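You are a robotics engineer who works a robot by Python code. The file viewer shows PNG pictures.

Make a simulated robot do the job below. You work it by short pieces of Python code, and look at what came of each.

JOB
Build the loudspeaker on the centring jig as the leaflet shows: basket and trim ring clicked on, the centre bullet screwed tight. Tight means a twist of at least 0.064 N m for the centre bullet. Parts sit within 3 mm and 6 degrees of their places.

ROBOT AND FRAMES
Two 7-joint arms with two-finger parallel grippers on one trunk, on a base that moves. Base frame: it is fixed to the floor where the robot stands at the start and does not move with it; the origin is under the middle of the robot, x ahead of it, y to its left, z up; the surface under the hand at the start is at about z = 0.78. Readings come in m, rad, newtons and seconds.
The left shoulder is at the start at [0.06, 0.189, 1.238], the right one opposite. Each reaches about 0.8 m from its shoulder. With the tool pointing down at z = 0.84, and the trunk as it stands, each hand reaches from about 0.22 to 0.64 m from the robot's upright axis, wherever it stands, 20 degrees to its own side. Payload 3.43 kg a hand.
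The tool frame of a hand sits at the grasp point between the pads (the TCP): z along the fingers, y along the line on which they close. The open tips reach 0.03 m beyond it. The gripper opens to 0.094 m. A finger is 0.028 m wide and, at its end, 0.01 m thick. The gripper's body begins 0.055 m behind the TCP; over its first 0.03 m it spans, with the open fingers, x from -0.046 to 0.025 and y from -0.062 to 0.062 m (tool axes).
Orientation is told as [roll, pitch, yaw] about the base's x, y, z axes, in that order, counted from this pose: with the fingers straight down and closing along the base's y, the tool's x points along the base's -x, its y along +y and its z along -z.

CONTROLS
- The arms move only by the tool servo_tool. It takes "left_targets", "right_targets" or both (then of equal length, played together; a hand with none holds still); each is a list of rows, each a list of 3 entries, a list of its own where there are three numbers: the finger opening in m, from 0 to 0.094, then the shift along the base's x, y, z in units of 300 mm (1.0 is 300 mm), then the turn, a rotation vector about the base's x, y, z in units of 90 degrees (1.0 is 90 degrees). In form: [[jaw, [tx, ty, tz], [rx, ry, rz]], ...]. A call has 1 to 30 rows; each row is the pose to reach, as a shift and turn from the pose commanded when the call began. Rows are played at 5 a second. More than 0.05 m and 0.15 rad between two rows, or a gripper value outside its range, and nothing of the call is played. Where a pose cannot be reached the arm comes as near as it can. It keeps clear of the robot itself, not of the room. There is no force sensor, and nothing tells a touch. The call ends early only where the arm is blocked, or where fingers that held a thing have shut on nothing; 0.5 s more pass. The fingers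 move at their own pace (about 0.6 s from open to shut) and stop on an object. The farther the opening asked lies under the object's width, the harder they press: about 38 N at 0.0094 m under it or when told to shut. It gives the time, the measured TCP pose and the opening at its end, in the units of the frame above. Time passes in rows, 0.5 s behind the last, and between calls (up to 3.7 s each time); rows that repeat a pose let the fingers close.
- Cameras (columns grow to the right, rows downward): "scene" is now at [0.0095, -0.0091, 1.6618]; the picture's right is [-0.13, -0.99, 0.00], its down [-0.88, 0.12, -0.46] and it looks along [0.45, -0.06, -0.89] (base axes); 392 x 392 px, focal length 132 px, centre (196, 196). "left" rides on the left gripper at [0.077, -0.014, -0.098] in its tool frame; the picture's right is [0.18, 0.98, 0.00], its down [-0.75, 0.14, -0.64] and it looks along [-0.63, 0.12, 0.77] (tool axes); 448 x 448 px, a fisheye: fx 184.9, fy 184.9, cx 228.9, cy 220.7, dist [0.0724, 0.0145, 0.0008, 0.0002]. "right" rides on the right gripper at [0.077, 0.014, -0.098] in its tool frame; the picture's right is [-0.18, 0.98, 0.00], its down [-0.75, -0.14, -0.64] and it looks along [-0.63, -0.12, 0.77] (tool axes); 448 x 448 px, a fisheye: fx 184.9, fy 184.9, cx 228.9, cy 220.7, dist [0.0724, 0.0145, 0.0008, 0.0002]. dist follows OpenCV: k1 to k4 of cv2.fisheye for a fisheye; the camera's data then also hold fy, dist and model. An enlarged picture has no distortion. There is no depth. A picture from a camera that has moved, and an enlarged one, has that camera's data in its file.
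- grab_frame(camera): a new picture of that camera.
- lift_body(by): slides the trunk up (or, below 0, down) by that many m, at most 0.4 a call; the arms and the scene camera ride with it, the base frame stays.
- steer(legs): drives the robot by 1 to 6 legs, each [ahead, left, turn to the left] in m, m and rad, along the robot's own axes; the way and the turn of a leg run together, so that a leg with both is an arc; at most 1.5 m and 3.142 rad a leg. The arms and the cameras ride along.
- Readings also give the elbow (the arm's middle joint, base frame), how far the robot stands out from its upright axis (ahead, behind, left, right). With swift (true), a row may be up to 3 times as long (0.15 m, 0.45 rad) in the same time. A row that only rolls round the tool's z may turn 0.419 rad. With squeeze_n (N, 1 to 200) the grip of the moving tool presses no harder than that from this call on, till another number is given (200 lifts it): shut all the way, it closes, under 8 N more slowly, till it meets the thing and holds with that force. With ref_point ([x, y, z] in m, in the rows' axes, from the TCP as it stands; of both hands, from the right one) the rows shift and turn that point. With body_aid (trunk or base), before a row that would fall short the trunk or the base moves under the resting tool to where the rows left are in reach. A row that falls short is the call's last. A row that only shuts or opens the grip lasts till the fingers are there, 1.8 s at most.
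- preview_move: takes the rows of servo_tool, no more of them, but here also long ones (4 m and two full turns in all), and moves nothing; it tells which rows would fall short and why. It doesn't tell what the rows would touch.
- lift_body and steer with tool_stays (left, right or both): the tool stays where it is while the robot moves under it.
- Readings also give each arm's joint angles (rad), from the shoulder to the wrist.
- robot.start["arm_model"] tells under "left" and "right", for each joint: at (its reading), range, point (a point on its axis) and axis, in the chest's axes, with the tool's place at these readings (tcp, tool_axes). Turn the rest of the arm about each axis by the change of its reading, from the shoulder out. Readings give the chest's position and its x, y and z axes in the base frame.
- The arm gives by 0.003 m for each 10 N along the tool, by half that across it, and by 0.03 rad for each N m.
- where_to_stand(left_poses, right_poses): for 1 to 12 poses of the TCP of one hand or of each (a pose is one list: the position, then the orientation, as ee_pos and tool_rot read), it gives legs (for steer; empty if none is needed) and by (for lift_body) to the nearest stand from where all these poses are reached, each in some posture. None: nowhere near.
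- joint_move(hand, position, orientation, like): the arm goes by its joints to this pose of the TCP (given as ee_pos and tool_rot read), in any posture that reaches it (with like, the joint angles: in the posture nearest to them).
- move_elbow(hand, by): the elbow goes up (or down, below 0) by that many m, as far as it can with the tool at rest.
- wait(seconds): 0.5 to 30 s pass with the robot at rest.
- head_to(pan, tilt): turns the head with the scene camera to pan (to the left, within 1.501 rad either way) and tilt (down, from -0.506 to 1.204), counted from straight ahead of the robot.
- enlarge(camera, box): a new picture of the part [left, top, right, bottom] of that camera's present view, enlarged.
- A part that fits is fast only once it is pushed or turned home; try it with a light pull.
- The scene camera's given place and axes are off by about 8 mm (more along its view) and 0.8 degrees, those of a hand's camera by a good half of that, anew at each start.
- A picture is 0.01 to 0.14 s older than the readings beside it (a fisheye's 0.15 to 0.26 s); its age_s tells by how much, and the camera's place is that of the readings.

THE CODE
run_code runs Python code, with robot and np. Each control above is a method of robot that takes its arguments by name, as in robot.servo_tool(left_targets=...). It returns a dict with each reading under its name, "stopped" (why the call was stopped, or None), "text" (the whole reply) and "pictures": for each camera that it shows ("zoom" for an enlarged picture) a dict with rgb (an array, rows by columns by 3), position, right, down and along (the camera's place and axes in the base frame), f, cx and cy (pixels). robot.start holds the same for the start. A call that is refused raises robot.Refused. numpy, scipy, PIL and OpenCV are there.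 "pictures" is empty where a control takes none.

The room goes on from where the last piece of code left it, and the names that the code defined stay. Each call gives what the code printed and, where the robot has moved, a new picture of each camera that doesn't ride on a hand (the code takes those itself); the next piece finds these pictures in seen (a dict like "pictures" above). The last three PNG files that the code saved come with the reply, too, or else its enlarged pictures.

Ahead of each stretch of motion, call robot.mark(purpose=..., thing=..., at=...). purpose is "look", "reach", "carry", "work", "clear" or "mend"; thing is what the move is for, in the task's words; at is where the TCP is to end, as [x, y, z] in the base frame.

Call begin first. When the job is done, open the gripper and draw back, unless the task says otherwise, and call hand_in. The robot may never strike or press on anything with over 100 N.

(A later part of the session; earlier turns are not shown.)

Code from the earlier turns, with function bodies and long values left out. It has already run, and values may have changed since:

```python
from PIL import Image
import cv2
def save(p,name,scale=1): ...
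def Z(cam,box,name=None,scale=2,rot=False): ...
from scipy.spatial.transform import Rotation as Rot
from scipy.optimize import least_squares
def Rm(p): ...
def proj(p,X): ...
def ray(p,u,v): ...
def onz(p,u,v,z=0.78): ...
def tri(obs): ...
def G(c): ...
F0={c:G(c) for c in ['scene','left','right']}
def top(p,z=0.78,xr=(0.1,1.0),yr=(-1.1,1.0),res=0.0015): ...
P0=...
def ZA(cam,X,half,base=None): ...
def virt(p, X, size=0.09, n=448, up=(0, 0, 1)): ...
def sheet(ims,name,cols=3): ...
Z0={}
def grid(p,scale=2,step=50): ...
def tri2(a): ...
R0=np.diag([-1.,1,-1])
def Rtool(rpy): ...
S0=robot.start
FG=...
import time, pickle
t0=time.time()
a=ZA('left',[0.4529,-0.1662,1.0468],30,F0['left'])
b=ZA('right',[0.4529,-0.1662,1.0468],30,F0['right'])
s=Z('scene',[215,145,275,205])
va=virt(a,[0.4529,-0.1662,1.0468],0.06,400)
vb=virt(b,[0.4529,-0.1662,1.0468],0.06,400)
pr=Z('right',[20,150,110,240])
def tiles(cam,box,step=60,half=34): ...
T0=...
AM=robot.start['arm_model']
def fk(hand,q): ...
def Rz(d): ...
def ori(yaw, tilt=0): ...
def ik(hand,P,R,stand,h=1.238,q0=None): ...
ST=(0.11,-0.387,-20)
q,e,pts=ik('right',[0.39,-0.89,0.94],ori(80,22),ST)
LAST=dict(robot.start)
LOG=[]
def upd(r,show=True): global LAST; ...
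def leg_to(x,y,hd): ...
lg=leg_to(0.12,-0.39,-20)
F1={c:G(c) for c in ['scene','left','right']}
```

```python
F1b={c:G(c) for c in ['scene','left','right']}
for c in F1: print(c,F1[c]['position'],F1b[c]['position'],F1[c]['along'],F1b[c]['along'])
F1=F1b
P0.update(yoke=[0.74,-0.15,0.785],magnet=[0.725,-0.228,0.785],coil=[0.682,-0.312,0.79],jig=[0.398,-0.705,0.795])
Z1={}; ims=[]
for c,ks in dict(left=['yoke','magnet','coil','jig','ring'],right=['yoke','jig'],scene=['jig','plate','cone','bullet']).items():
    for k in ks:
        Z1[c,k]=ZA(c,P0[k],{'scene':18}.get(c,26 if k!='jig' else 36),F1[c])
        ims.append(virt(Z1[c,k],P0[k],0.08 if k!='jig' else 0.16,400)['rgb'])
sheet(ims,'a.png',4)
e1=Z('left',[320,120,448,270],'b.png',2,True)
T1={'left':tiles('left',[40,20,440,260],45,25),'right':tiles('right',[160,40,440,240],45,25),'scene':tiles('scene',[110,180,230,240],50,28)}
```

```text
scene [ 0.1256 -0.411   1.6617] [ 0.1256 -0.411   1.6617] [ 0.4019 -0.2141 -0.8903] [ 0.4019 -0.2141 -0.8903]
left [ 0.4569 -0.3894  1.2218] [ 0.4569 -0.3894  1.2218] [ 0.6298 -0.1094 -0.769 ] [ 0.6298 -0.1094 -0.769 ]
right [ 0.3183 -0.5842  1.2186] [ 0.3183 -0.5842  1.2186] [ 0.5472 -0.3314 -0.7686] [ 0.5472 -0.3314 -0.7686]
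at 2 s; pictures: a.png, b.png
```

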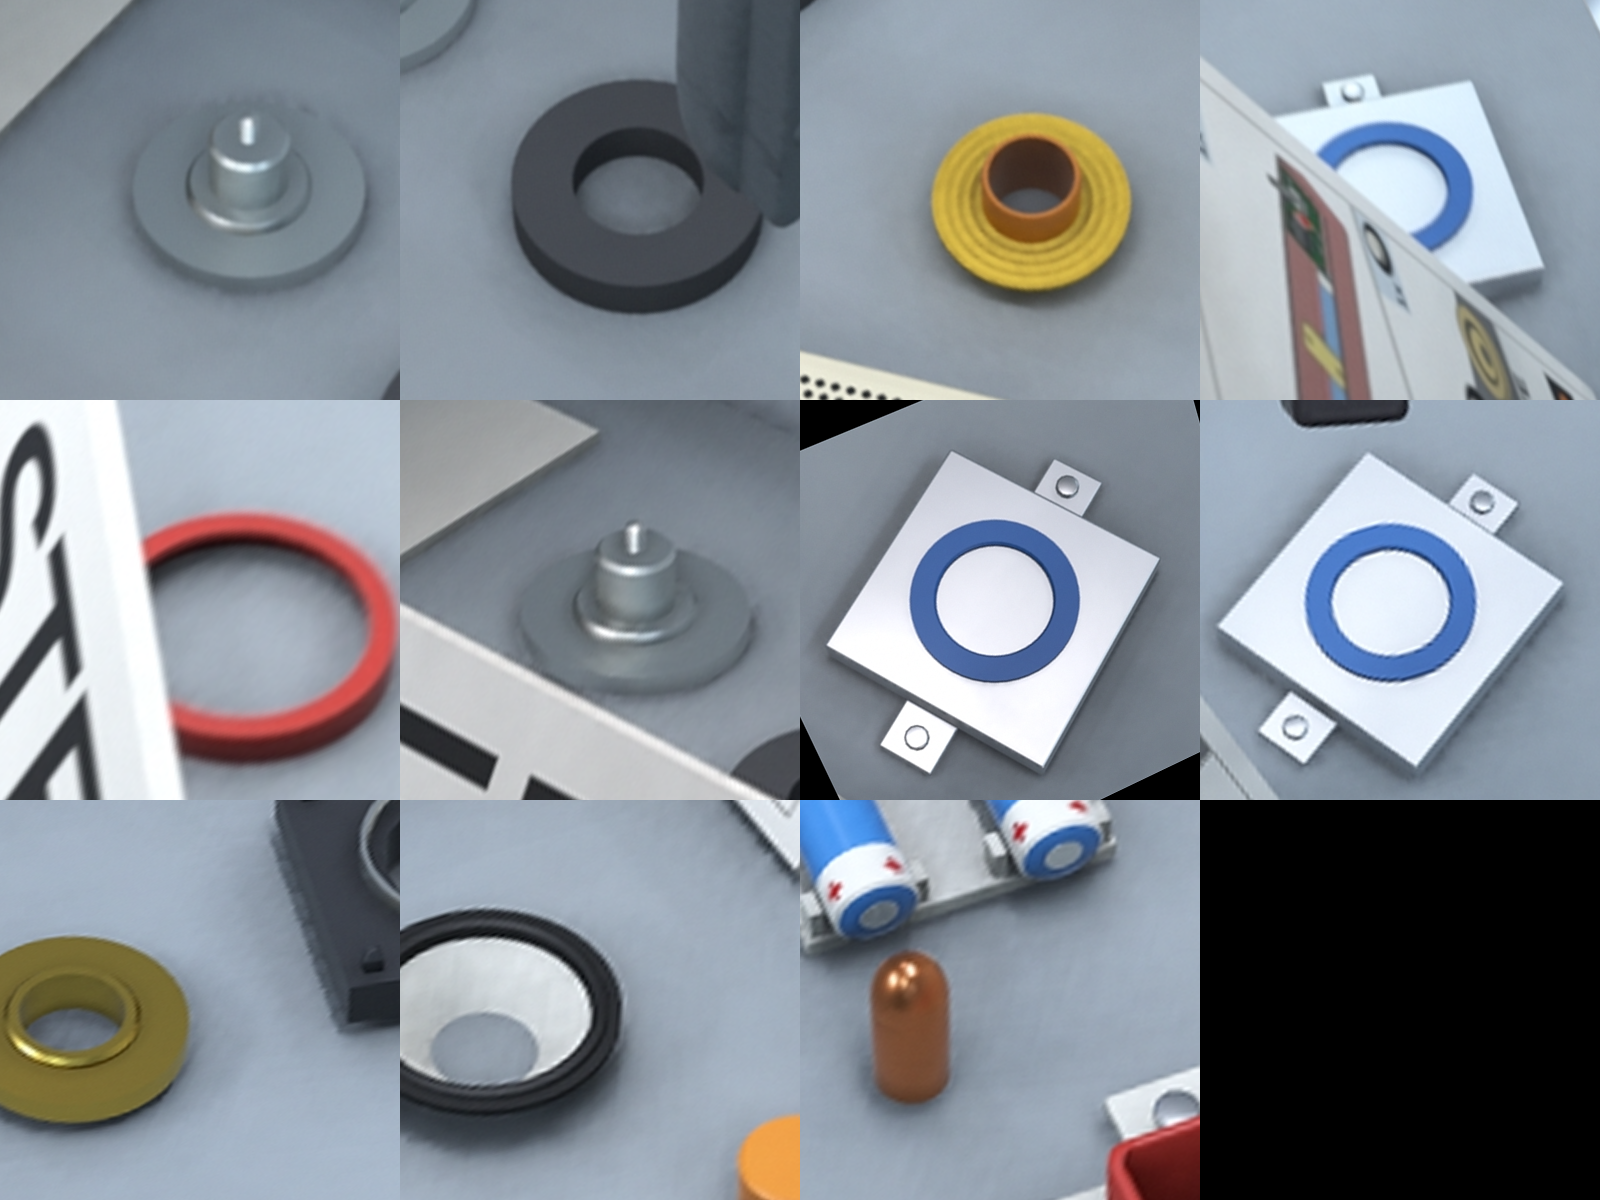

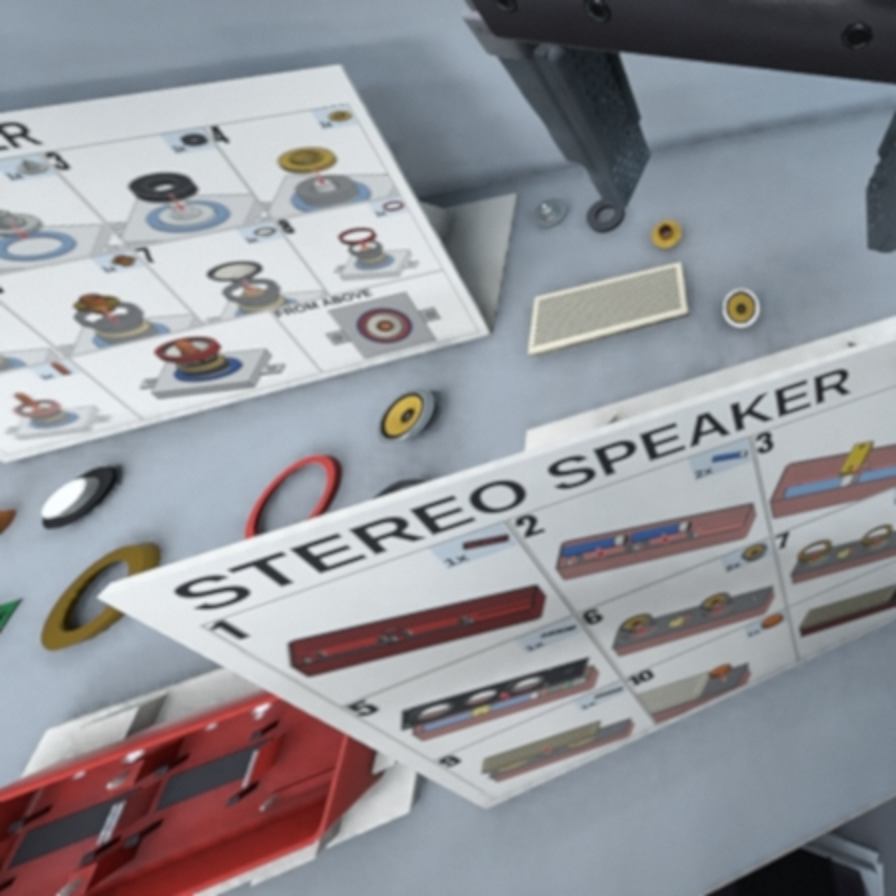

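```python
VIEWS={}
def addview(name,cam,tl,stand,read=None):
    VIEWS[name]=dict(cam=cam,tiles=tl,pos=np.array(tl[0]['position']),R=Rot.from_matrix(Rm(tl[0])).as_matrix(),Rraw=Rm(tl[0]),stand=stand,read=dict(read or {k:v for k,v in LAST.items() if k!='pictures'}))
for c in T0: addview(c[0]+'0',c,T0[c],0,{k:v for k,v in S0.items() if k!='pictures'}); addview(c[0]+'1',c,T1[c],1)
def sample(view,P,shape):
    out=np.zeros(shape+(3,),np.uint8); best=np.full(shape,0.5)
    c=(P-view['pos'])@view['Rraw']; ok=(c[:,2]>0.01).reshape(shape); x=(c[:,0]/c[:,2]).reshape(shape); y=(c[:,1]/c[:,2]).reshape(shape)
    for t in view['tiles']:
        H,W=t['rgb'].shape[:2]; u=t['cx']+t['f']*x; v=t['cy']+t['f']*y
        d=np.maximum(abs(u/W-.5),abs(v/H-.5)); m=(d<best)&ok
        if m.any():
            im=cv2.remap(t['rgb'],(u-.5).astype(np.float32),(v-.5).astype(np.float32),cv2.INTER_LINEAR); out[m]=im[m]; best[m]=d[m]
    return out
def mkplane(o,a,b):
    o=np.array(o);u=np.array(a)-o;L=np.linalg.norm(u);u/=L;v=np.array(b)-o;v-=u*(v@u);H=np.linalg.norm(v);v/=H
    return dict(o=o,u=u,v=v,L=L,H=H,n=np.cross(u,v))
PL=dict(st=mkplane([0.306,-0.192,0.78],[0.338,-0.605,0.78],[0.453,-0.175,1.047]),lo=mkplane([0.558,0.315,0.78],[0.592,-0.107,0.78],[0.705,0.33,1.047]))
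RES=0.0005;MG=0.015
def plpt(pl,px,py): return pl['o']+np.multiply.outer(px*RES-MG,pl['u'])+np.multiply.outer(pl['H']+MG-py*RES,pl['v'])
RECT={}
sift=cv2.SIFT_create(4000,contrastThreshold=0.02)
def rect(vn,pn):
    pl=PL[pn]; W=int((pl['L']+2*MG)/RES);H=int((pl['H']+2*MG)/RES); U,V=np.meshgrid(np.arange(W),np.arange(H))
    im=sample(VIEWS[vn],plpt(pl,U.ravel(),V.ravel()),(H,W)); g=cv2.GaussianBlur(cv2.cvtColor(im,cv2.COLOR_RGB2GRAY),(0,0),1.0)
    k,d=sift.detectAndCompute(g,None); RECT[vn,pn]=(im,np.array([x.pt for x in k]),d)
for vn in VIEWS:
    for pn in PL: rect(vn,pn)
sheet([cv2.resize(RECT[vn,pn][0],None,fx=.5,fy=.5,interpolation=cv2.INTER_AREA) for pn in PL for vn in VIEWS],'a.png',3)
MATCH={}
def camdir(vn,X):
    v=VIEWS[vn]; c=(X-v['pos'])@v['Rraw']; return c/np.linalg.norm(c,axis=-1,keepdims=True)
def match(a,b,pn,N=50):
    _,ka,da=RECT[a,pn]; _,kb,db=RECT[b,pn]
    if da is None or db is None or len(ka)<10 or len(kb)<10: return 0
    m=[x[0] for x in cv2.BFMatcher().knnMatch(da,db,2) if x[0].distance<0.75*x[1].distance]
    if len(m)<15: return 0
    A=ka[[x.queryIdx for x in m]];B=kb[[x.trainIdx for x in m]]; ok=np.linalg.norm(A-B,axis=1)<70; A=A[ok];B=B[ok]
    if len(A)<15: return 0
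    H,inl=cv2.findHomography(A,B,cv2.RANSAC,1.2); inl=inl.ravel()>0; A=A[inl];B=B[inl]
    if len(A)<15: return 0
    B=cv2.perspectiveTransform(A[None],H)[0]
    idx=np.random.RandomState(0).permutation(len(A))[:N]
    MATCH[a,b,pn]=(camdir(a,plpt(PL[pn],A[idx,0],A[idx,1])),camdir(b,plpt(PL[pn],B[idx,0],B[idx,1]))); return len(A)
import itertools
for a,b in itertools.combinations(VIEWS,2): print(a,b,[match(a,b,pn) for pn in PL])
```

```text
l0 l1 [63, 151]
l0 r0 [103, 216]
l0 r1 [45, 0]
l0 s0 [66, 63]
l0 s1 [0, 0]
l1 r0 [443, 64]
l1 r1 [493, 0]
l1 s0 [302, 226]
l1 s1 [420, 0]
r0 r1 [502, 0]
r0 s0 [267, 29]
r0 s1 [301, 0]
r1 s0 [295, 0]
r1 s1 [334, 0]
s0 s1 [292, 0]
at 2 s; pictures: a.png
```

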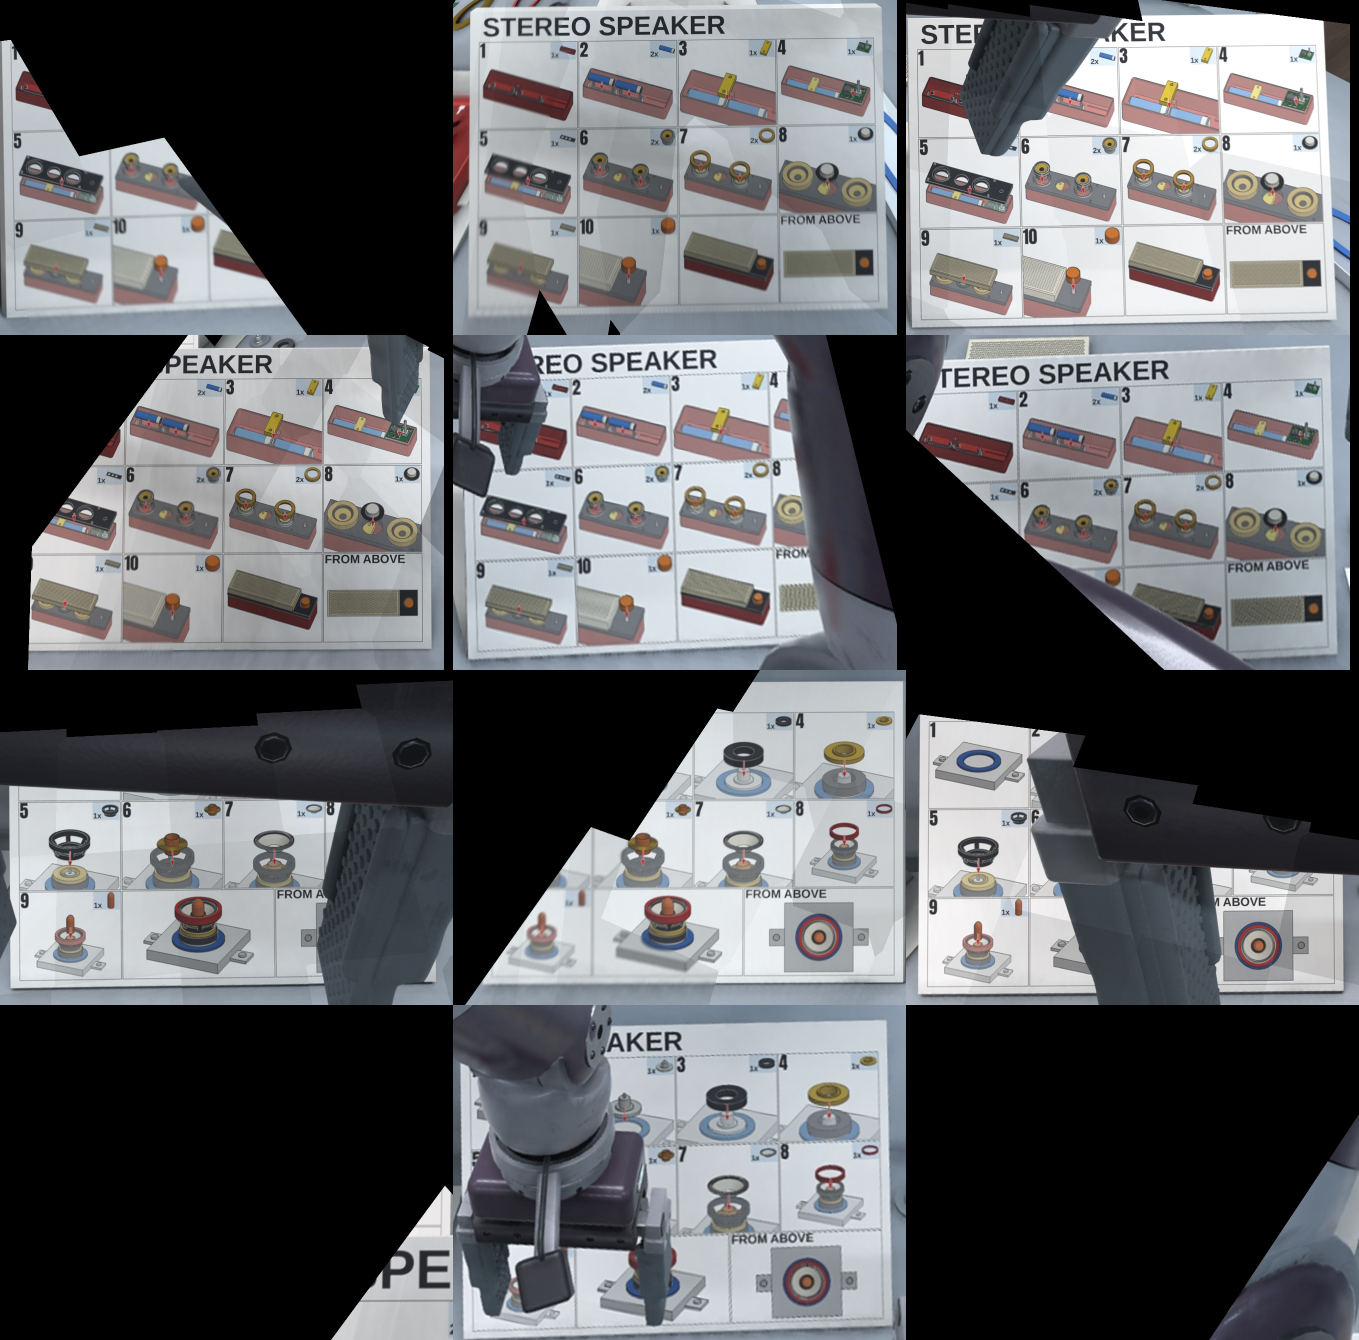

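```python
from scipy.ndimage import map_coordinates,gaussian_filter
def inpoly(poly,r,z):
    ins=np.zeros(r.shape,bool); n=len(poly)
    for i in range(n):
        (r1,z1),(r2,z2)=poly[i],poly[(i+1)%n]
        if z1!=z2: ins^=((z1>z)!=(z2>z))&(r<(r2-r1)*(z-z1)/(z2-z1)+r1)
    return ins
MOD=dict(
 yoke=dict(polys=[[(-1,0),(23,0),(23,4),(12.3,4),(12.3,7),(8,7),(8,20),(1.7,20),(1.7,27),(-1,27)]],circ=[(23,4),(23,0)]),
 magnet=dict(polys=[[(12.8,0),(25,0),(25,10),(12.8,10)]],circ=[(25,10),(12.8,10),(25,0),(12.8,0)]),
 plate=dict(polys=[[(10.5,0),(23.5,0),(23.5,5),(13.3,5),(13.3,8),(10.5,8)]],circ=[(23.5,5),(23.5,0),(10.5,8),(10.5,0)]),
 coil=dict(polys=[[(8.5,0),(10,0),(10,15),(20,15),(20,16),(9.8,16),(9.8,26),(8.5,26)]],circ=[(20,16,'far'),(20,15,'near'),(8.5,26)]),
 ring=dict(polys=[[(29,0),(30.5,0),(30.5,7),(25.5,7),(25.5,5.5),(29,5.5)]],circ=[(30.5,7),(30.5,0),(25.5,7,'near')]),
 basket=dict(polys=[[(25,17),(28.5,17),(28.5,23),(25,23)],[(14,0),(20,0),(20,8),(16.5,8),(16.5,3),(14,3)]],circ=[(28.5,23,'far'),(28.5,17,'near'),(14,0,'far')]),
 cone=dict(polys=[[(10.5,0),(11.5,0),(22,11),(27.5,11),(27.5,13),(21.5,13),(21.5,11)]],circ=[(27.5,13,'far'),(27.5,11,'near'),(21.5,11,'far'),(10.5,0,'far')]),
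 jig=dict(polys=[[(24,0),(34,0),(34,3),(24,3)]],circ=[(34,3,'far'),(24,3,'near'),(34,0,'near'),(24,0,'far')]))
def cpts(p,C,c,polys=(),A=None,n=72):
    A=np.eye(3) if A is None else A
    o=A.T@(p['position']-C)*1000; a0=np.arctan2(o[1],o[0]); a=(np.arange(n)+.5)*360/n-180
    if len(c)>2:
        if c[2]=='near': a=a[abs(a)<80]
        elif c[2]=='far': a=a[abs(a)>95]
        else: a=a[np.any([(a>=lo)&(a<=hi) for lo,hi in c[2]],axis=0)]
    a=np.radians(a)+a0; L=np.c_[c[0]*np.cos(a),c[0]*np.sin(a),np.full(len(a),c[1])]
    d=o-L; d/=np.linalg.norm(d,axis=1,keepdims=True); S=L[:,None]+d[:,None]*np.arange(0.6,80,0.4)[None,:,None]
    hid=np.zeros(len(a),bool)
    for pl in polys: hid|=inpoly(pl,np.hypot(S[...,0],S[...,1]),S[...,2]).any(1)
    a=a[~hid]; L=L[~hid]; T=np.c_[-np.sin(a),np.cos(a),0*a]
    return L@A.T/1000,T@A.T
def prep(p):
    if 'g' not in p:
        im=np.sqrt(p['rgb'].astype(float)+5)*16
        p['g']=[[gaussian_filter(im[...,k],1.0,order=o) for o in ((0,1),(1,0))] for k in range(3)]
    return p['g']
def estr(p,uv,nr):
    g=prep(p); s=0; co=[uv[...,1]-.5,uv[...,0]-.5]
    for gx,gy in g: s=s+(map_coordinates(gx,co,order=1)*nr[...,0]+map_coordinates(gy,co,order=1)*nr[...,1])**2
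    return np.sqrt(s)
def uvn(p,X,T):
    uv=proj(p,X); t=proj(p,X+T*1e-5)-uv; t/=np.linalg.norm(t,axis=1,keepdims=True); return uv,np.c_[t[:,1],-t[:,0]]
def edges(p,X,T,w,thr=2.0):
    uv,nr=uvn(p,X,T); s=np.arange(-w,w+.01,.25); E=estr(p,uv[:,None]+nr[:,None]*s[None,:,None],nr[:,None])
    E=gaussian_filter(E,(0,1.5)); k=E.argmax(1); ok=(k>0)&(k<len(s)-1)&(E.max(1)>thr); k=np.clip(k,1,len(s)-2); i=np.arange(len(k))
    d=0.5*(E[i,k-1]-E[i,k+1])/(E[i,k-1]-2*E[i,k]+E[i,k+1]-1e-9)
    return uv+nr*(s[k]+.25*np.clip(d,-1,1))[:,None],nr,ok
def fitpart(p,m,C,search=0.015,A=None,free_depth=True,mask=None):
    C=np.array(C,float); d=C-p['position']; D=np.linalg.norm(d); d/=D; e1=np.cross(d,[0,0,1.]); e1/=np.linalg.norm(e1); e2=np.cross(d,e1)
    def pts(C):
        o=[cpts(p,C,c,m['polys'],A) for c in m['circ']]; L=np.vstack([x[0] for x in o]);T=np.vstack([x[1] for x in o]); I=np.concatenate([[i]*len(x[0]) for i,x in enumerate(o)]).astype(int)
        if mask is not None: k=mask(p,C+L); L,T,I=L[k],T[k],I[k]
        return L,T,I
    L,T,I=pts(C); _,nr=uvn(p,C+L,T)
    ppm=np.linalg.norm(proj(p,C+e1*.001)-proj(p,C))
    if search:
        g=np.arange(-search,search+1e-9,max(0.0012/ppm,search/45)); O=np.array([a*e1+b*e2 for a in g for b in g])
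        uv=proj(p,(C+O[:,None]+L[None]).reshape(-1,3)).reshape(len(O),-1,2); sc=np.sqrt(np.minimum(estr(p,uv,nr[None]),12)).sum(1); C=C+O[sc.argmax()]
    B=np.array([e1,e2,d] if free_depth else [e1,e2])
    for w in (max(4,ppm*1.0),max(3,ppm*.6),max(2.5,ppm*.45)):
        L,T,I=pts(C); e,nr,ok=edges(p,C+L,T,w)
        r=least_squares(lambda x:((proj(p,C+x@B*.001+L[ok])-e[ok])*nr[ok]).sum(1),np.zeros(len(B)),loss='soft_l1',f_scale=.5); C=C+r.x@B*.001
    return dict(C=C,e=e[ok],I=I[ok],res=r.fun,L=L,p=p,ppm=ppm)
def showfit(f,size=0.08,n=400,Cv=None,gain=1):
    p=f['p']; q=virt(p,f['C']+[0,0,0.008] if Cv is None else Cv,size,n); im=np.clip(q['rgb']*float(gain),0,255).astype(np.uint8)
    for u,v in proj(q,f['C']+f['L']): cv2.circle(im,(int(u),int(v)),1,(255,0,0),-1)
    for u,v in f['e']:
        a,b=proj(q,p['position']+ray(p,u,v))[0]; cv2.circle(im,(int(a),int(b)),1,(0,255,0),-1)
    return im
FIT={}; ims=[]
for st,ZZ in ((0,Z0),(1,Z1)):
    for (c,k),p in ZZ.items():
        if k=='bullet': continue
        C=np.array(P0[k][:2]+[0.78 if k!='jig' else 0.795]); f=fitpart(p,MOD[k],C,0.03 if c=='scene' else 0.016,free_depth=False)
        FIT[c[0]+str(st),k]=f; ims.append(showfit(f,0.08,260))
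sheet(ims,'a.png',6)
```

```text
at 2 s; pictures: a.png
```

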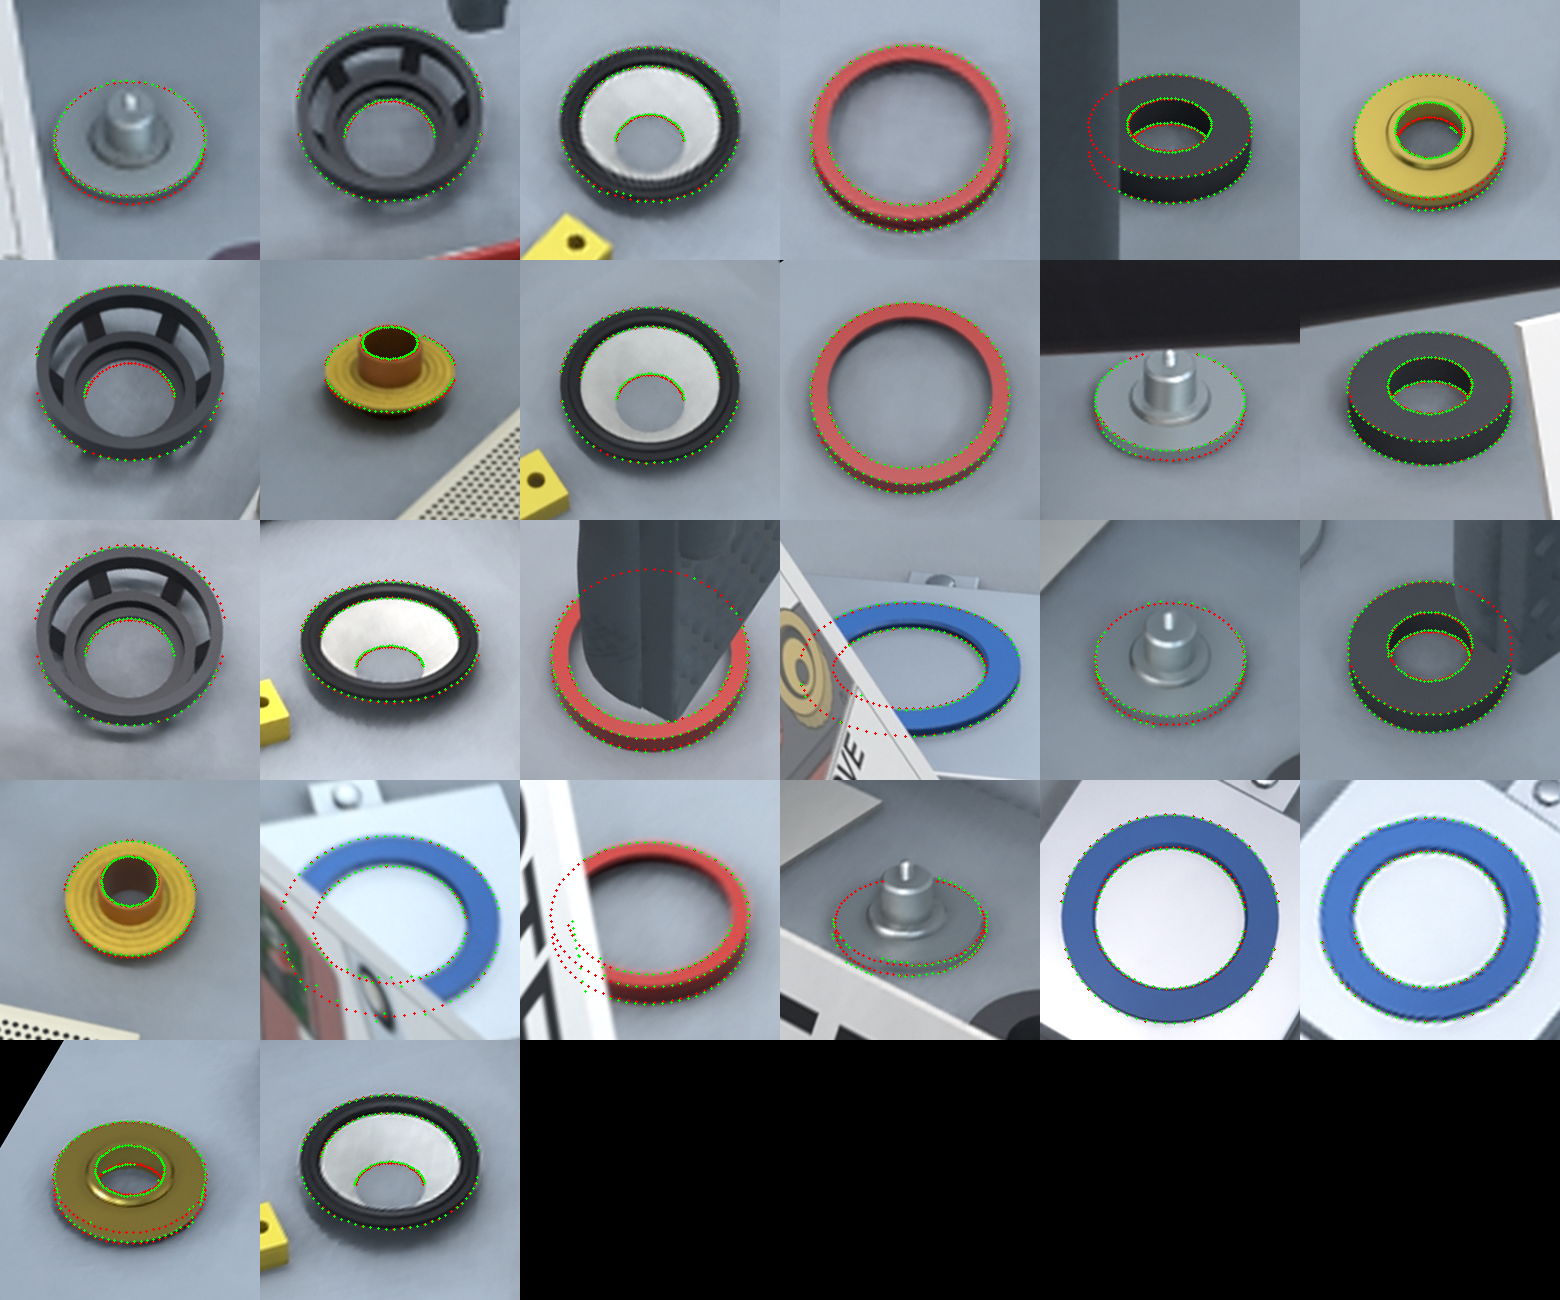

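```python
MOD['plate']=dict(polys=[[(10.5,0),(23.5,0),(23.5,4.5),(13.3,4.5),(13.3,6.5),(10.5,6.5)]],circ=[(23.5,4.5),(23.5,0),(10.5,6.5)])
MOD['basket']=dict(polys=[[(25,16),(28.2,16),(28.2,21.5),(25,21.5)],[(14,0),(20,0),(20,7),(16.5,7),(16.5,2),(14,2)]],circ=[(28.2,21.5,'far'),(28.2,16,'near'),(14,0,'far')])
for (vn,k),f in list(FIT.items()):
    if k in('plate','basket'): FIT[vn,k]=fitpart(f['p'],MOD[k],f['C'],0.004,free_depth=False)
del FIT['r1','yoke']
def nom(c):
    s=1 if c=='left' else -1
    R=np.array([[s*0.1855,0.9826,0],[-0.7530,s*0.1421,-0.6425],[-0.6313,s*0.1192,0.7663]]).T
    return Rot.from_matrix(R).as_matrix(),np.array([0.0767,-s*0.0145,-0.098])
def pdir(p,u,v):
    d=np.array([(u-p['cx'])/p['f'],(v-p['cy'])/p['f'],1.]); return d/np.linalg.norm(d)
FOBS=[]
for (c,s),pp in {('right',-1):[(432,153),(591,512)],('right',1):[(188,174),(173,575)],('left',-1):[(502,156),(512,566)],('left',1):[(271,122),(100,486)]}.items():
    for sx,(u,v) in zip((1,-1),pp): FOBS.append((c,sx,s,0.094,pdir(FG[c,s],u/1.5,v/1.5)))
def rv(x): return Rot.from_rotvec(x).as_matrix()
SOL={}
def vpose(vn,S=None,noise=True):
    S=S or SOL; v=VIEWS[vn]; m=S['m',v['cam']]; R=v['R']@rv(m[3:]); t=v['pos']+v['R']@m[:3]
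    if noise and ('n',vn) in S: n=S['n',vn]; R=rv(n[3:])@R; t=t+n[:3]
    if ('o',v['stand']) in S:
        o=S['o',v['stand']]; Q=rv([0,0,o[2]]); c=np.array([0.12,-0.39,0]); R=Q@R; t=Q@(t-c)+c+[o[0],o[1],0]
    return R,t
REF=1
def BA(npos=0.0007,nrot=0.001,verbose=True):
    V={}
    for c in ['left','right','scene']: V['m',c]=(np.zeros(6),np.array([.005,.005,.008,.01,.01,.01])*(0.55 if c!='scene' else 1))
    for vn,v in VIEWS.items():
        V['n',vn]=(np.zeros(6),np.array([npos]*3+[nrot]*3))
        if v['stand']!=REF: V['o',v['stand']]=(np.zeros(3),np.array([.004,.004,.006]))
    for pn in PL: V['p',pn]=(np.zeros(3),np.array([.02,.1,.1]))
    for (vn,k),f in FIT.items():
        if ('x',k) not in V: V['x',k]=(f['C'][:2].copy(),np.array([.1,.1])); V['s',k]=(np.zeros(1),np.array([.02]))
    V['zt']=(np.array([0.78,0.015]),np.array([.01,.005])); V['fg']=(np.array([.014,0.001,.03]),np.array([.001,.001,.0007]))
    keys=list(V); idx=np.cumsum([0]+[len(V[k][0]) for k in keys]); mu=np.concatenate([V[k][0] for k in keys]); sg=np.concatenate([V[k][1] for k in keys])
    x0=(np.concatenate([SOL.get(k,V[k][0]) for k in keys])-mu)/sg
    un=lambda x:(lambda y:{k:y[idx[i]:idx[i+1]] for i,k in enumerate(keys)})(mu+x*sg)
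    def F(x,det=False):
        S=un(x); PS={vn:vpose(vn,S) for vn in VIEWS}; out={'prior':x}
        for (a,b,pn),(da,db) in MATCH.items():
            pl=PL[pn]; e=S['p',pn]; n=pl['n']+e[1]*pl['u']+e[2]*pl['v']; o=pl['o']+pl['u']*.2+pl['v']*.15+pl['n']*e[0]
            X=[];Ls=0
            for vn,d in ((a,da),(b,db)):
                R,t=PS[vn]; w=d[:20]@R.T; l=((o-t)@n)/(w@n); X.append(t+w*l[:,None]); Ls=Ls+(l/np.sqrt(abs(w@n)))**2
            E=(X[0]-X[1])/np.sqrt(Ls)[:,None]; out[a,b,pn]=np.r_[E@pl['u'],E@pl['v']]/0.0005
        for (vn,k),f in FIT.items():
            R,t=PS[vn]; C=np.r_[S['x',k],S['zt'][0]+(S['zt'][1] if k=='jig' else 0)]; c=(C-t)@R; D=np.linalg.norm(c); m=f.get('c',None)
            if m is None: m=(f['C']-f['p']['position'])@Rm(f['p'])
            Dm=np.linalg.norm(m); out[vn,k]=(c/D-m/Dm)/np.hypot(0.0003,0.0002/D)
            if f.get('fd'): out[vn,k]=np.r_[out[vn,k],(D/Dm-1-S['s',k][0])/0.004]
        for i,(c,sx,s,gap,d) in enumerate(FOBS):
            Rn,tn=nom(c); m=S['m',c]; R=Rn@rv(m[3:]); t=tn+Rn@m[:3]; g=S['fg']; q=(np.array([sx*g[0],s*(gap/2+g[1]),g[2]])-t)@R
            out['f',i]=(q/np.linalg.norm(q)-d)/0.0015
        return out if det else np.concatenate(list(out.values()))
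    r=least_squares(F,x0,loss='soft_l1',f_scale=2.5); SOL.update(un(r.x)); sd=np.sqrt(np.diag(np.linalg.inv(r.jac.T@r.jac)))*sg
    if verbose:
        for i,k in enumerate(keys):
            if verbose is True or verbose(k): print(k,(SOL[k]*1000).round(1),'+-',(sd[idx[i]:idx[i+1]]*1000).round(1))
        print({k:round(float(np.sqrt(np.mean(v**2))),1) for k,v in F(r.x,True).items() if np.sqrt(np.mean(v**2))>1.2})
BA()
```

```text
('m', 'left') [ 0.3 -0.2  2.7 10.4  0.8 -0.8] +- [0.3 0.6 2.  1.6 1.5 1.4]
('m', 'right') [-1.2  1.7 -0.8 -0.5  6.6 -4.4] +- [0.3 0.6 2.  1.4 1.7 1.4]
('m', 'scene') [-10.2  -2.8   7.6   0.9   9.9  19.3] +- [1.6 1.2 2.5 1.5 1.8 2.2]
('n', 'l0') [-0.3 -1.5 -0.4 -0.7  0.5 -1.7] +- [0.6 0.9 0.5 0.8 0.8 1.1]
('o', 0) [ 0.9 -6.  -8.2] +- [1.2 2.1 1.1]
('n', 'l1') [ 0.4  3.3  0.5  0.5 -0.3  2.5] +- [0.6 1.  0.4 0.8 0.8 1.2]
('n', 'r0') [ 0.7 -0.6 -0.4  0.2 -0.3 -0.1] +- [0.6 0.7 0.4 0.8 0.8 0.9]
('n', 'r1') [-0.3  0.   0.3  0.1  0.2 -0.3] +- [0.6 0.7 0.5 0.8 0.8 0.9]
('n', 's0') [-0.3  3.1 -0.3  0.4  0.5  3.5] +- [0.6 1.4 0.6 0.8 0.8 1.9]
('n', 's1') [-0.1 -2.5  0.3 -0.6 -0.3 -4.8] +- [0.6 1.3 0.6 0.8 0.8 2. ]
('p', 'st') [-0.7  7.4 16.1] +- [2.1 1.7 1.6]
('p', 'lo') [ 1.2  4.  15.4] +- [2.8 1.9 2.1]
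('x', 'yoke') [ 742.9 -152.3] +- [2.1 1.9]
('s', 'yoke') [-0.] +- [20.]
('x', 'basket') [451.  -81.8] +- [1.4 1.9]
('s', 'basket') [-0.] +- [20.]
('x', 'cone') [469.6 334.4] +- [1.9 3.5]
('s', 'cone') [-0.] +- [20.]
('x', 'ring') [482.2  18.6] +- [1.5 2.3]
('s', 'ring') [-0.] +- [20.]
('x', 'magnet') [ 724.  -230.3] +- [2.  1.6]
('s', 'magnet') [0.] +- [20.]
('x', 'plate') [251.7 416.8] +- [2.  3.8]
('s', 'plate') [0.] +- [20.]
('x', 'coil') [ 675.8 -313.6] +- [1.9 1.4]
('s', 'coil') [0.] +- [20.]
('x', 'jig') [ 401.2 -704. ] +- [1.3 1.2]
('s', 'jig') [0.] +- [20.]
zt [781.2  14. ] +- [2.9 1. ]
fg [13.9  1.2 30. ] +- [0.2 0.7 0.7]
{('l0', 'coil'): 3.9, ('r0', 'cone'): 1.3, ('l1', 'coil'): 1.7}
at 2 s; pictures: none, as the robot has not moved
```

```python
def corr(p,cam=None,vn=None):
    q={k:v for k,v in p.items()}
    if vn: R,t=vpose(vn)
    else:
        m=SOL['m',cam]; R1=Rot.from_matrix(Rm(p)).as_matrix(); R=R1@rv(m[3:]); t=p['position']+R1@m[:3]
    q.update(position=t,right=R[:,0],down=R[:,1],along=R[:,2]); return q
def onpl(p,u,v,pn):
    pl=PL[pn]; e=SOL['p',pn]; n=pl['n']+e[1]*pl['u']+e[2]*pl['v']; o=pl['o']+pl['u']*.2+pl['v']*.15+pl['n']*e[0]; d=ray(p,u,v); return p['position']+d*((o-p['position'])@n)/(d@n)
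q=corr(e1,vn='l1')
print('loud top right',onpl(q,448-342/2,448-66/2,'lo'),'bottom right',onpl(q,448-490/2,448-332/2,'lo'),'stand back',onz(q,448-516/2,448-194/2,0.784),'wall foot',onz(q,448-750/2,448-135/2,0.781))
print('stereo top left',onpl(q,448-100/2,448-597/2,'st'),'bottom left',onpl(q,448-484/2,448-806/2,'st'))
q=corr(F1['right'],vn='r1'); print('stereo top right',onpl(q,448-(963-717)/1.6,448-357/1.6,'st'),'bottom right',onpl(q,448-(1073-717)/1.6,448-552/1.6,'st'))
from scipy.interpolate import PchipInterpolator
# commanded state: position, yaw, tilt, opening
CMD={h:dict(P=np.array(LAST[h+'_ee_pos']),R=Rtool([0,0,-0.3605]),g=0.094) for h in ['left','right']}
for h in CMD:
    Rn,tn=nom(h); R=Rot.from_matrix(Rm(F1[h])).as_matrix()@Rn.T; print(h,F1[h]['position']-R@tn,Rot.from_matrix(R@R0.T).as_euler('xyz'))
def path(hand,wps,v=0.042,w=0.125,n=None,ease=True):
    # wps: list of (P,R,g); smooth curve through them
    c=CMD[hand]; Ps=[c['P']]+[np.array(x[0],float) for x in wps]; Rs=[c['R']]+[x[1] for x in wps]; gs=[c['g']]+[x[2] for x in wps]
    ang=[Rot.from_matrix(Rs[i+1]@Rs[i].T).magnitude() for i in range(len(wps))]
    d=[max(np.linalg.norm(Ps[i+1]-Ps[i])/v,ang[i]/w,1e-3) for i in range(len(wps))]; s=np.r_[0,np.cumsum(d)]
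    from scipy.spatial.transform import Slerp
    fp=PchipInterpolator(s,np.array(Ps)); fr=Slerp(s,Rot.from_matrix(Rs))
    u=np.linspace(0,s[-1],600); Pu=fp(u); Ru=fr(u); dl=np.maximum(np.linalg.norm(np.diff(Pu,axis=0),axis=1)/v,(Ru[1:]*Ru[:-1].inv()).magnitude()/w)+1e-9; L=np.r_[0,np.cumsum(dl)]
    if n is None: n=max(1,int(np.ceil(L[-1]+(1.0 if ease else 0))))
    st=np.ones(n)
    if ease and n>=3: st[0]=.55; st[-1]=.45
    uu=np.clip(np.interp(np.cumsum(st)/st.sum()*L[-1],L,u),0,s[-1])
    return [(fp(x),fr(x).as_matrix(),float(np.interp(x,s,gs))) for x in uu]
def rows(hand,poses):
    c=CMD[hand]; return [[float(g),((P-c['P'])/0.3).tolist(),(Rot.from_matrix(R@c['R'].T).as_rotvec()/(np.pi/2)).tolist()] for P,R,g in poses]
def play(left=None,right=None,preview=False,show=False,**kw):
    a={}
    if left: a['left_targets']=rows('left',left)
    if right: a['right_targets']=rows('right',right)
    if preview: r=robot.preview_move(**a); print(r['text']); return r
    r=upd(robot.servo_tool(**a,**kw),show)
    for h,ps in (('left',left),('right',right)):
        if ps:
            CMD[h]=dict(P=np.array(ps[-1][0]),R=ps[-1][1],g=ps[-1][2]); LOG[-1]['cmd_'+h]=dict(CMD[h])
            print(h,'t',r['time'],'cmd',CMD[h]['P'],'meas-cmd mm',((np.array(r[h+'_ee_pos'])-CMD[h]['P'])*1000).round(1),'rot mrad',(Rot.from_matrix(Rtool(r[h+'_tool_rot'])@CMD[h]['R'].T).as_rotvec()*1000).round(1),'gap',r[h+'_finger_gap'],'q',r[h+'_joint angles'],'chest',r['chest position'],'STOP' if r['stopped'] else '',r['stopped'] or '')
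    if r['stopped'] and not show: print(r['text'])
    return r
wl=[([0.62,-0.33,1.10],ori(20,5),0.07),([0.725,-0.235,0.97],ori(80,14),0.05),([0.743,-0.170,0.875],ori(94,15),0.04)]
wr=[([0.375,-0.76,1.105],ori(15,5),0.094),([0.385,-0.905,0.95],ori(75,22),0.094)]
pl_=path('left',wl); pr_=path('right',wr,n=len(pl_)); print(len(pl_))
play(pl_,pr_,preview=True)
```

```text
loud top right [ 0.7415 -0.102   1.0456] bottom right [ 0.595  -0.1146  0.7893] stand back [ 0.7846 -0.0961  0.784 ] wall foot [ 0.8402 -0.4541  0.781 ]
stereo top left [ 0.4546 -0.1764  1.046 ] bottom left [ 0.3092 -0.1902  0.7921]
stereo top right [ 0.4913 -0.5906  1.0479] bottom right [ 0.3437 -0.607   0.7897]
left [ 0.5334 -0.4027  1.1235] [ 0.003   0.0049 -0.3633]
right [ 0.3848 -0.6245  1.1203] [ 0.003   0.0031 -0.3608]
18
every row is in reach
at 2 s; pictures: scene
```

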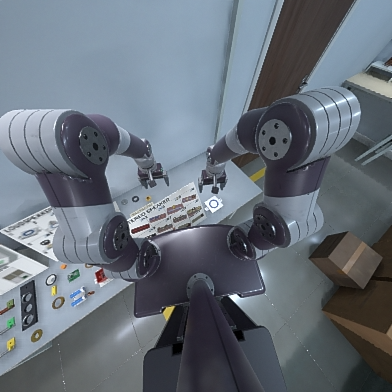

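```python
a=corr(ZA('left',[0.80,-0.16,0.78],34,F1['left']),vn='l1'); b=corr(ZA('right',[0.80,-0.16,0.78],30,F1['right']),vn='r1')
ims=[]
for p in (a,b):
    q=virt(p,[0.80,-0.16,0.78],0.2,500); im=q['rgb'].copy()
    for x in np.arange(0.78,0.87,0.01):
        u,v=proj(q,[x,-0.15,0.781])[0]; cv2.circle(im,(int(u),int(v)),2,(255,0,0),-1); cv2.putText(im,'%.2f'%x,(int(u)+5,int(v)),0,0.35,(255,0,0),1)
    ims.append(im)
c=corr(ZA('left',[0.88,-1.07,0.78],30,F1['left']),vn='l1'); q=virt(c,[0.88,-1.07,0.78],0.3,500); im=q['rgb'].copy()
for x in np.arange(0.84,0.95,0.02):
    u,v=proj(q,[x,-1.05,0.781])[0]; cv2.circle(im,(int(u),int(v)),2,(255,0,0),-1); cv2.putText(im,'%.2f'%x,(int(u)+5,int(v)),0,0.35,(255,0,0),1)
ims.append(im)
s=corr(ZA('scene',CMD['left']['P']+[0,0,0.08],26,F1['scene']),vn='s1'); im=grid(s,500/392)
for z in (-0.055,-0.085,-0.115):
    pts=[CMD['left']['P']+CMD['left']['R']@np.array([x,y,z]) for x,y in [(-.046,-.062),(.025,-.062),(.025,.062),(-.046,.062)]]
    cv2.polylines(im,[(proj(s,np.array(pts))*500/392).astype(np.int32)],True,(255,255,0),1)
ims.append(im)
sheet(ims,'a.png',2)
```

```text
at 2 s; pictures: a.png
```

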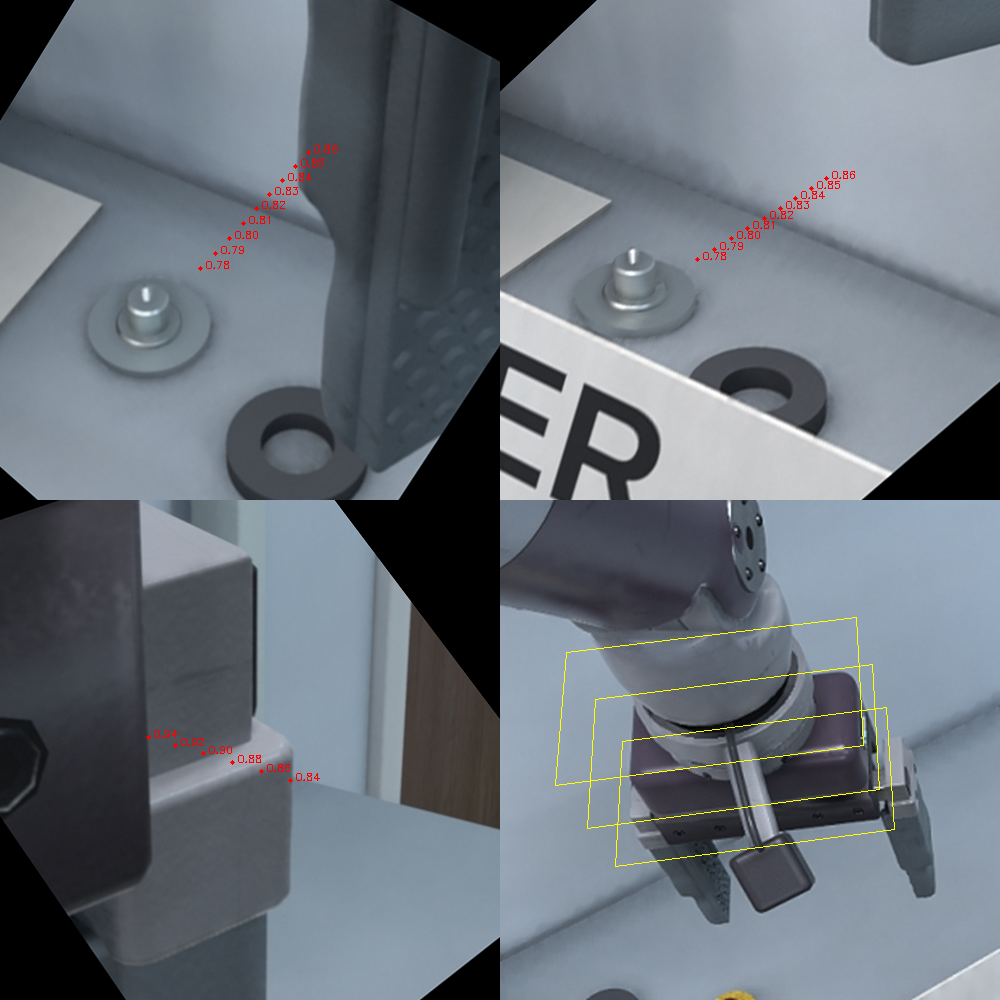

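```python
wl=[([0.62,-0.33,1.10],ori(20,4),0.07),([0.72,-0.235,0.97],ori(80,11),0.045),([0.739,-0.168,0.875],ori(94,12),0.036)]
wr=[([0.38,-0.76,1.10],ori(20,6),0.094),([0.40,-0.905,0.94],ori(85,22),0.094)]
pl_=path('left',wl); pr_=path('right',wr,n=len(pl_))
robot.mark(purpose='reach',thing='pole plate (yoke)',at=[0.743,-0.157,0.822])
r=play(pl_,pr_,show=True)
def camtool(h,p):
    Rn,tn=nom(h); R=Rot.from_matrix(Rm(p)).as_matrix()@Rn.T; return p['position']-R@tn,R
def cmpcam(h,p):
    P,R=camtool(h,p); print(h,'cam-derived - cmd',((P-CMD[h]['P'])*1000).round(1),(Rot.from_matrix(R@CMD[h]['R'].T).as_rotvec()*1000).round(1))
F2={c:G(c) for c in ['left','right']}
for c in F2: cmpcam(c,F2[c])
sheet([grid(F2['left'],1.6)[::-1,::-1],grid(F2['right'],1.6)[::-1,::-1]],'a.png',2)
```

```text
time: 7.1
left_ee_pos: [0.7411, -0.1653, 0.8733]
left_tool_rot: [0.004, -0.205, 1.636]
left_finger_gap: 0.037
left_joint angles: [0.424, 1.22, 0.265, 1.012, -0.33, 0.674, 1.838]
left_elbow: [0.5499, -0.2183, 1.2715]
right_ee_pos: [0.4002, -0.9014, 0.9398]
right_tool_rot: [0.0, -0.384, 1.483]
right_finger_gap: 0.094
right_joint angles: [0.578, 0.986, 0.321, 1.225, 0.316, 0.929, -2.653]
right_elbow: [0.285, -0.8303, 1.3323]
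left joints allow a turn about the tool's z of: [4.887, -1.047]
right joints allow a turn about the tool's z of: [5.585, -0.349]
trunk travel left (down, up): [-0.81, 0.18]
robot x, y, heading: [0.1191, -0.3935, -0.357]
stands out: [0.58, 0.243, 0.469, 0.513]
chest position: [0.1218, -0.3943, 1.2374]
chest axes: [[0.9357, -0.3528, -0.0023], [0.3528, 0.9357, 0.0001], [0.0021, -0.0009, 1.0]]
head pan, tilt: [-0.134, 1.094]
left t 7.1 cmd [ 0.739 -0.168  0.875] meas-cmd mm [ 2.1  2.7 -1.7] rot mrad [-4.7  3.6 -3.8] gap 0.037 q [0.424, 1.22, 0.265, 1.012, -0.33, 0.674, 1.838] chest [0.1218, -0.3943, 1.2374]  
right t 7.1 cmd [ 0.4   -0.905  0.94 ] meas-cmd mm [ 0.2  3.6 -0.2] rot mrad [ 0.  -0.  -0.5] gap 0.094 q [0.578, 0.986, 0.321, 1.225, 0.316, 0.929, -2.653] chest [0.1218, -0.3943, 1.2374]  
left cam-derived - cmd [ 3.3  3.  -2.3] [-5.1  2.3 -3.3]
right cam-derived - cmd [1.  4.7 1.2] [-0.1 -0.3  0.2]
at 7 s; pictures: scene, a.png
```

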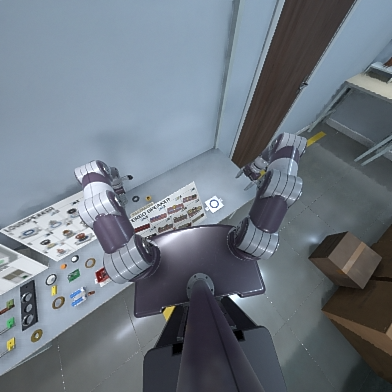

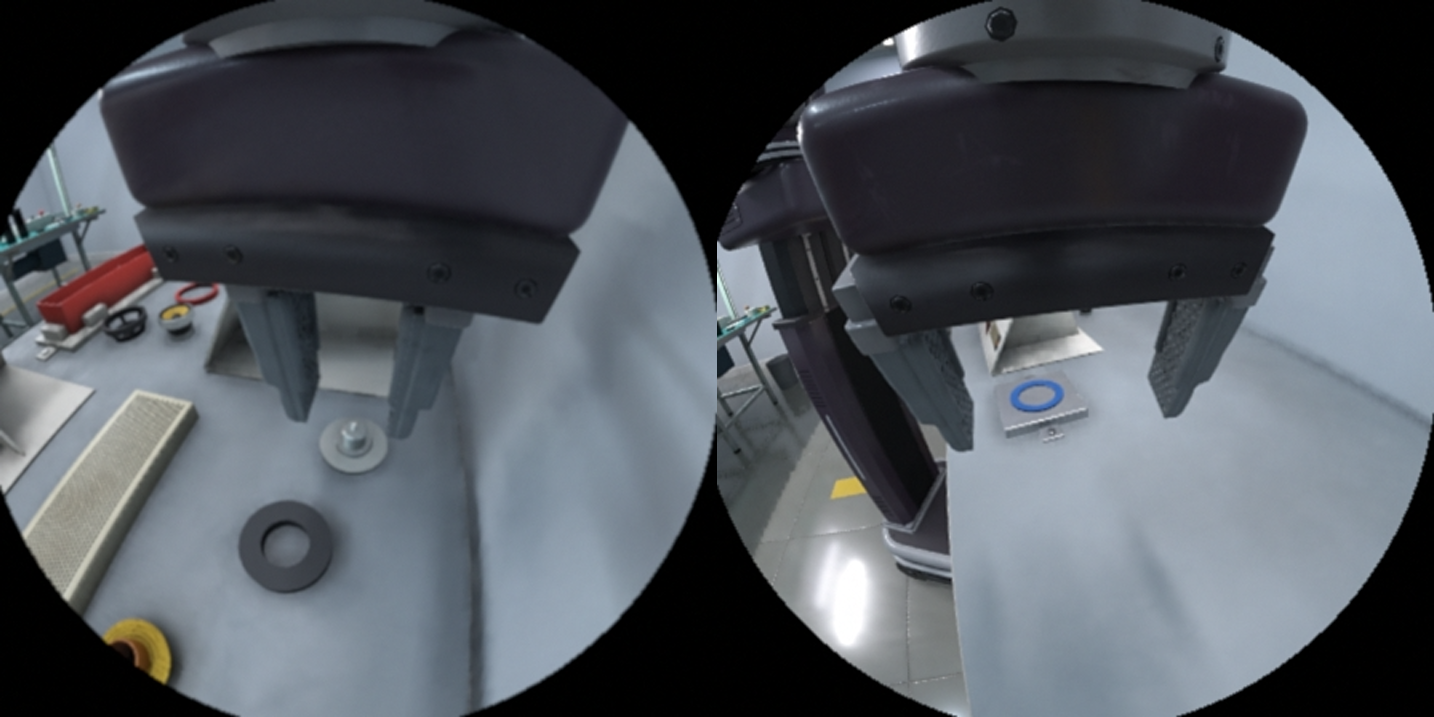

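```python
def PX(k): return np.r_[SOL['x',k],SOL['zt'][0]+(SOL['zt'][1] if k=='jig' else 0)]
def ZS(cam,X,size,base=None):
    b=base or G(cam); D=np.linalg.norm(np.array(X)-b['position']); half=int(np.ceil(max(size/2/D*b['f']*1.12,14)))
    return ZA(cam,X,half,corr(b,cam))
Z2={};ims=[]
for c,ks in dict(left=['yoke','magnet','coil','basket','ring'],right=['jig']).items():
    for k in ks:
        Z2[c,k]=p=ZS(c,PX(k)+[0,0,.008],0.08,F2[c]); f=fitpart(corr(p,c),MOD[k],PX(k),0.008); f['fd']=True; FIT[c[0]+'2',k]=f; print(k,f['C'],PX(k),np.std(f['res']),f['ppm']); ims.append(showfit(f,0.075,480))
    addview(c[0]+'2',c,[p],1)
sheet(ims,'a.png')
Pt,Rt=camtool('left',F2['left'])
fg=ZS('left',Pt+Rt@[0,0,.03],0.06,F2['left']); im=np.clip(grid(fg,2.5)*1.3,0,255).astype(np.uint8)
for sx in (1,-1):
    for s in (1,-1):
        u,v=proj(corr(fg,'left'),Pt+Rt@[sx*.0139,s*(0.037/2+.0012),.03])[0]*2.5; cv2.circle(im,(int(u),int(v)),2,(255,0,0),-1); print(sx,s,u,v)
Image.fromarray(im).save('b.png')
```

```text
yoke [ 0.7407 -0.1413  0.7793] [ 0.7429 -0.1523  0.7812] 0.770610706791749 4.547368407737827
magnet [ 0.7229 -0.2183  0.7826] [ 0.724  -0.2303  0.7812] 1.088707703660687 4.461182022112755
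coil [ 0.6747 -0.3027  0.7721] [ 0.6758 -0.3136  0.7812] 2.195169780688584 8.099836010343978
basket [ 0.4533 -0.0738  0.7807] [ 0.451  -0.0818  0.7812] 0.9386657669506008 5.018850716463372
ring [0.4747 0.0337 0.7797] [0.4822 0.0186 0.7812] 0.7411804142868187 4.670333371945041
jig [ 0.4036 -0.6937  0.7953] [ 0.4012 -0.704   0.7953] 0.8249415762248963 4.623833770221561
1 1 935.1049606577504 428.29075289470666
1 -1 273.9033679418051 312.9182794704701
-1 1 817.3574733131608 796.9725073981035
-1 -1 227.87665206224455 706.060471713133
at 7 s; pictures: a.png, b.png
```

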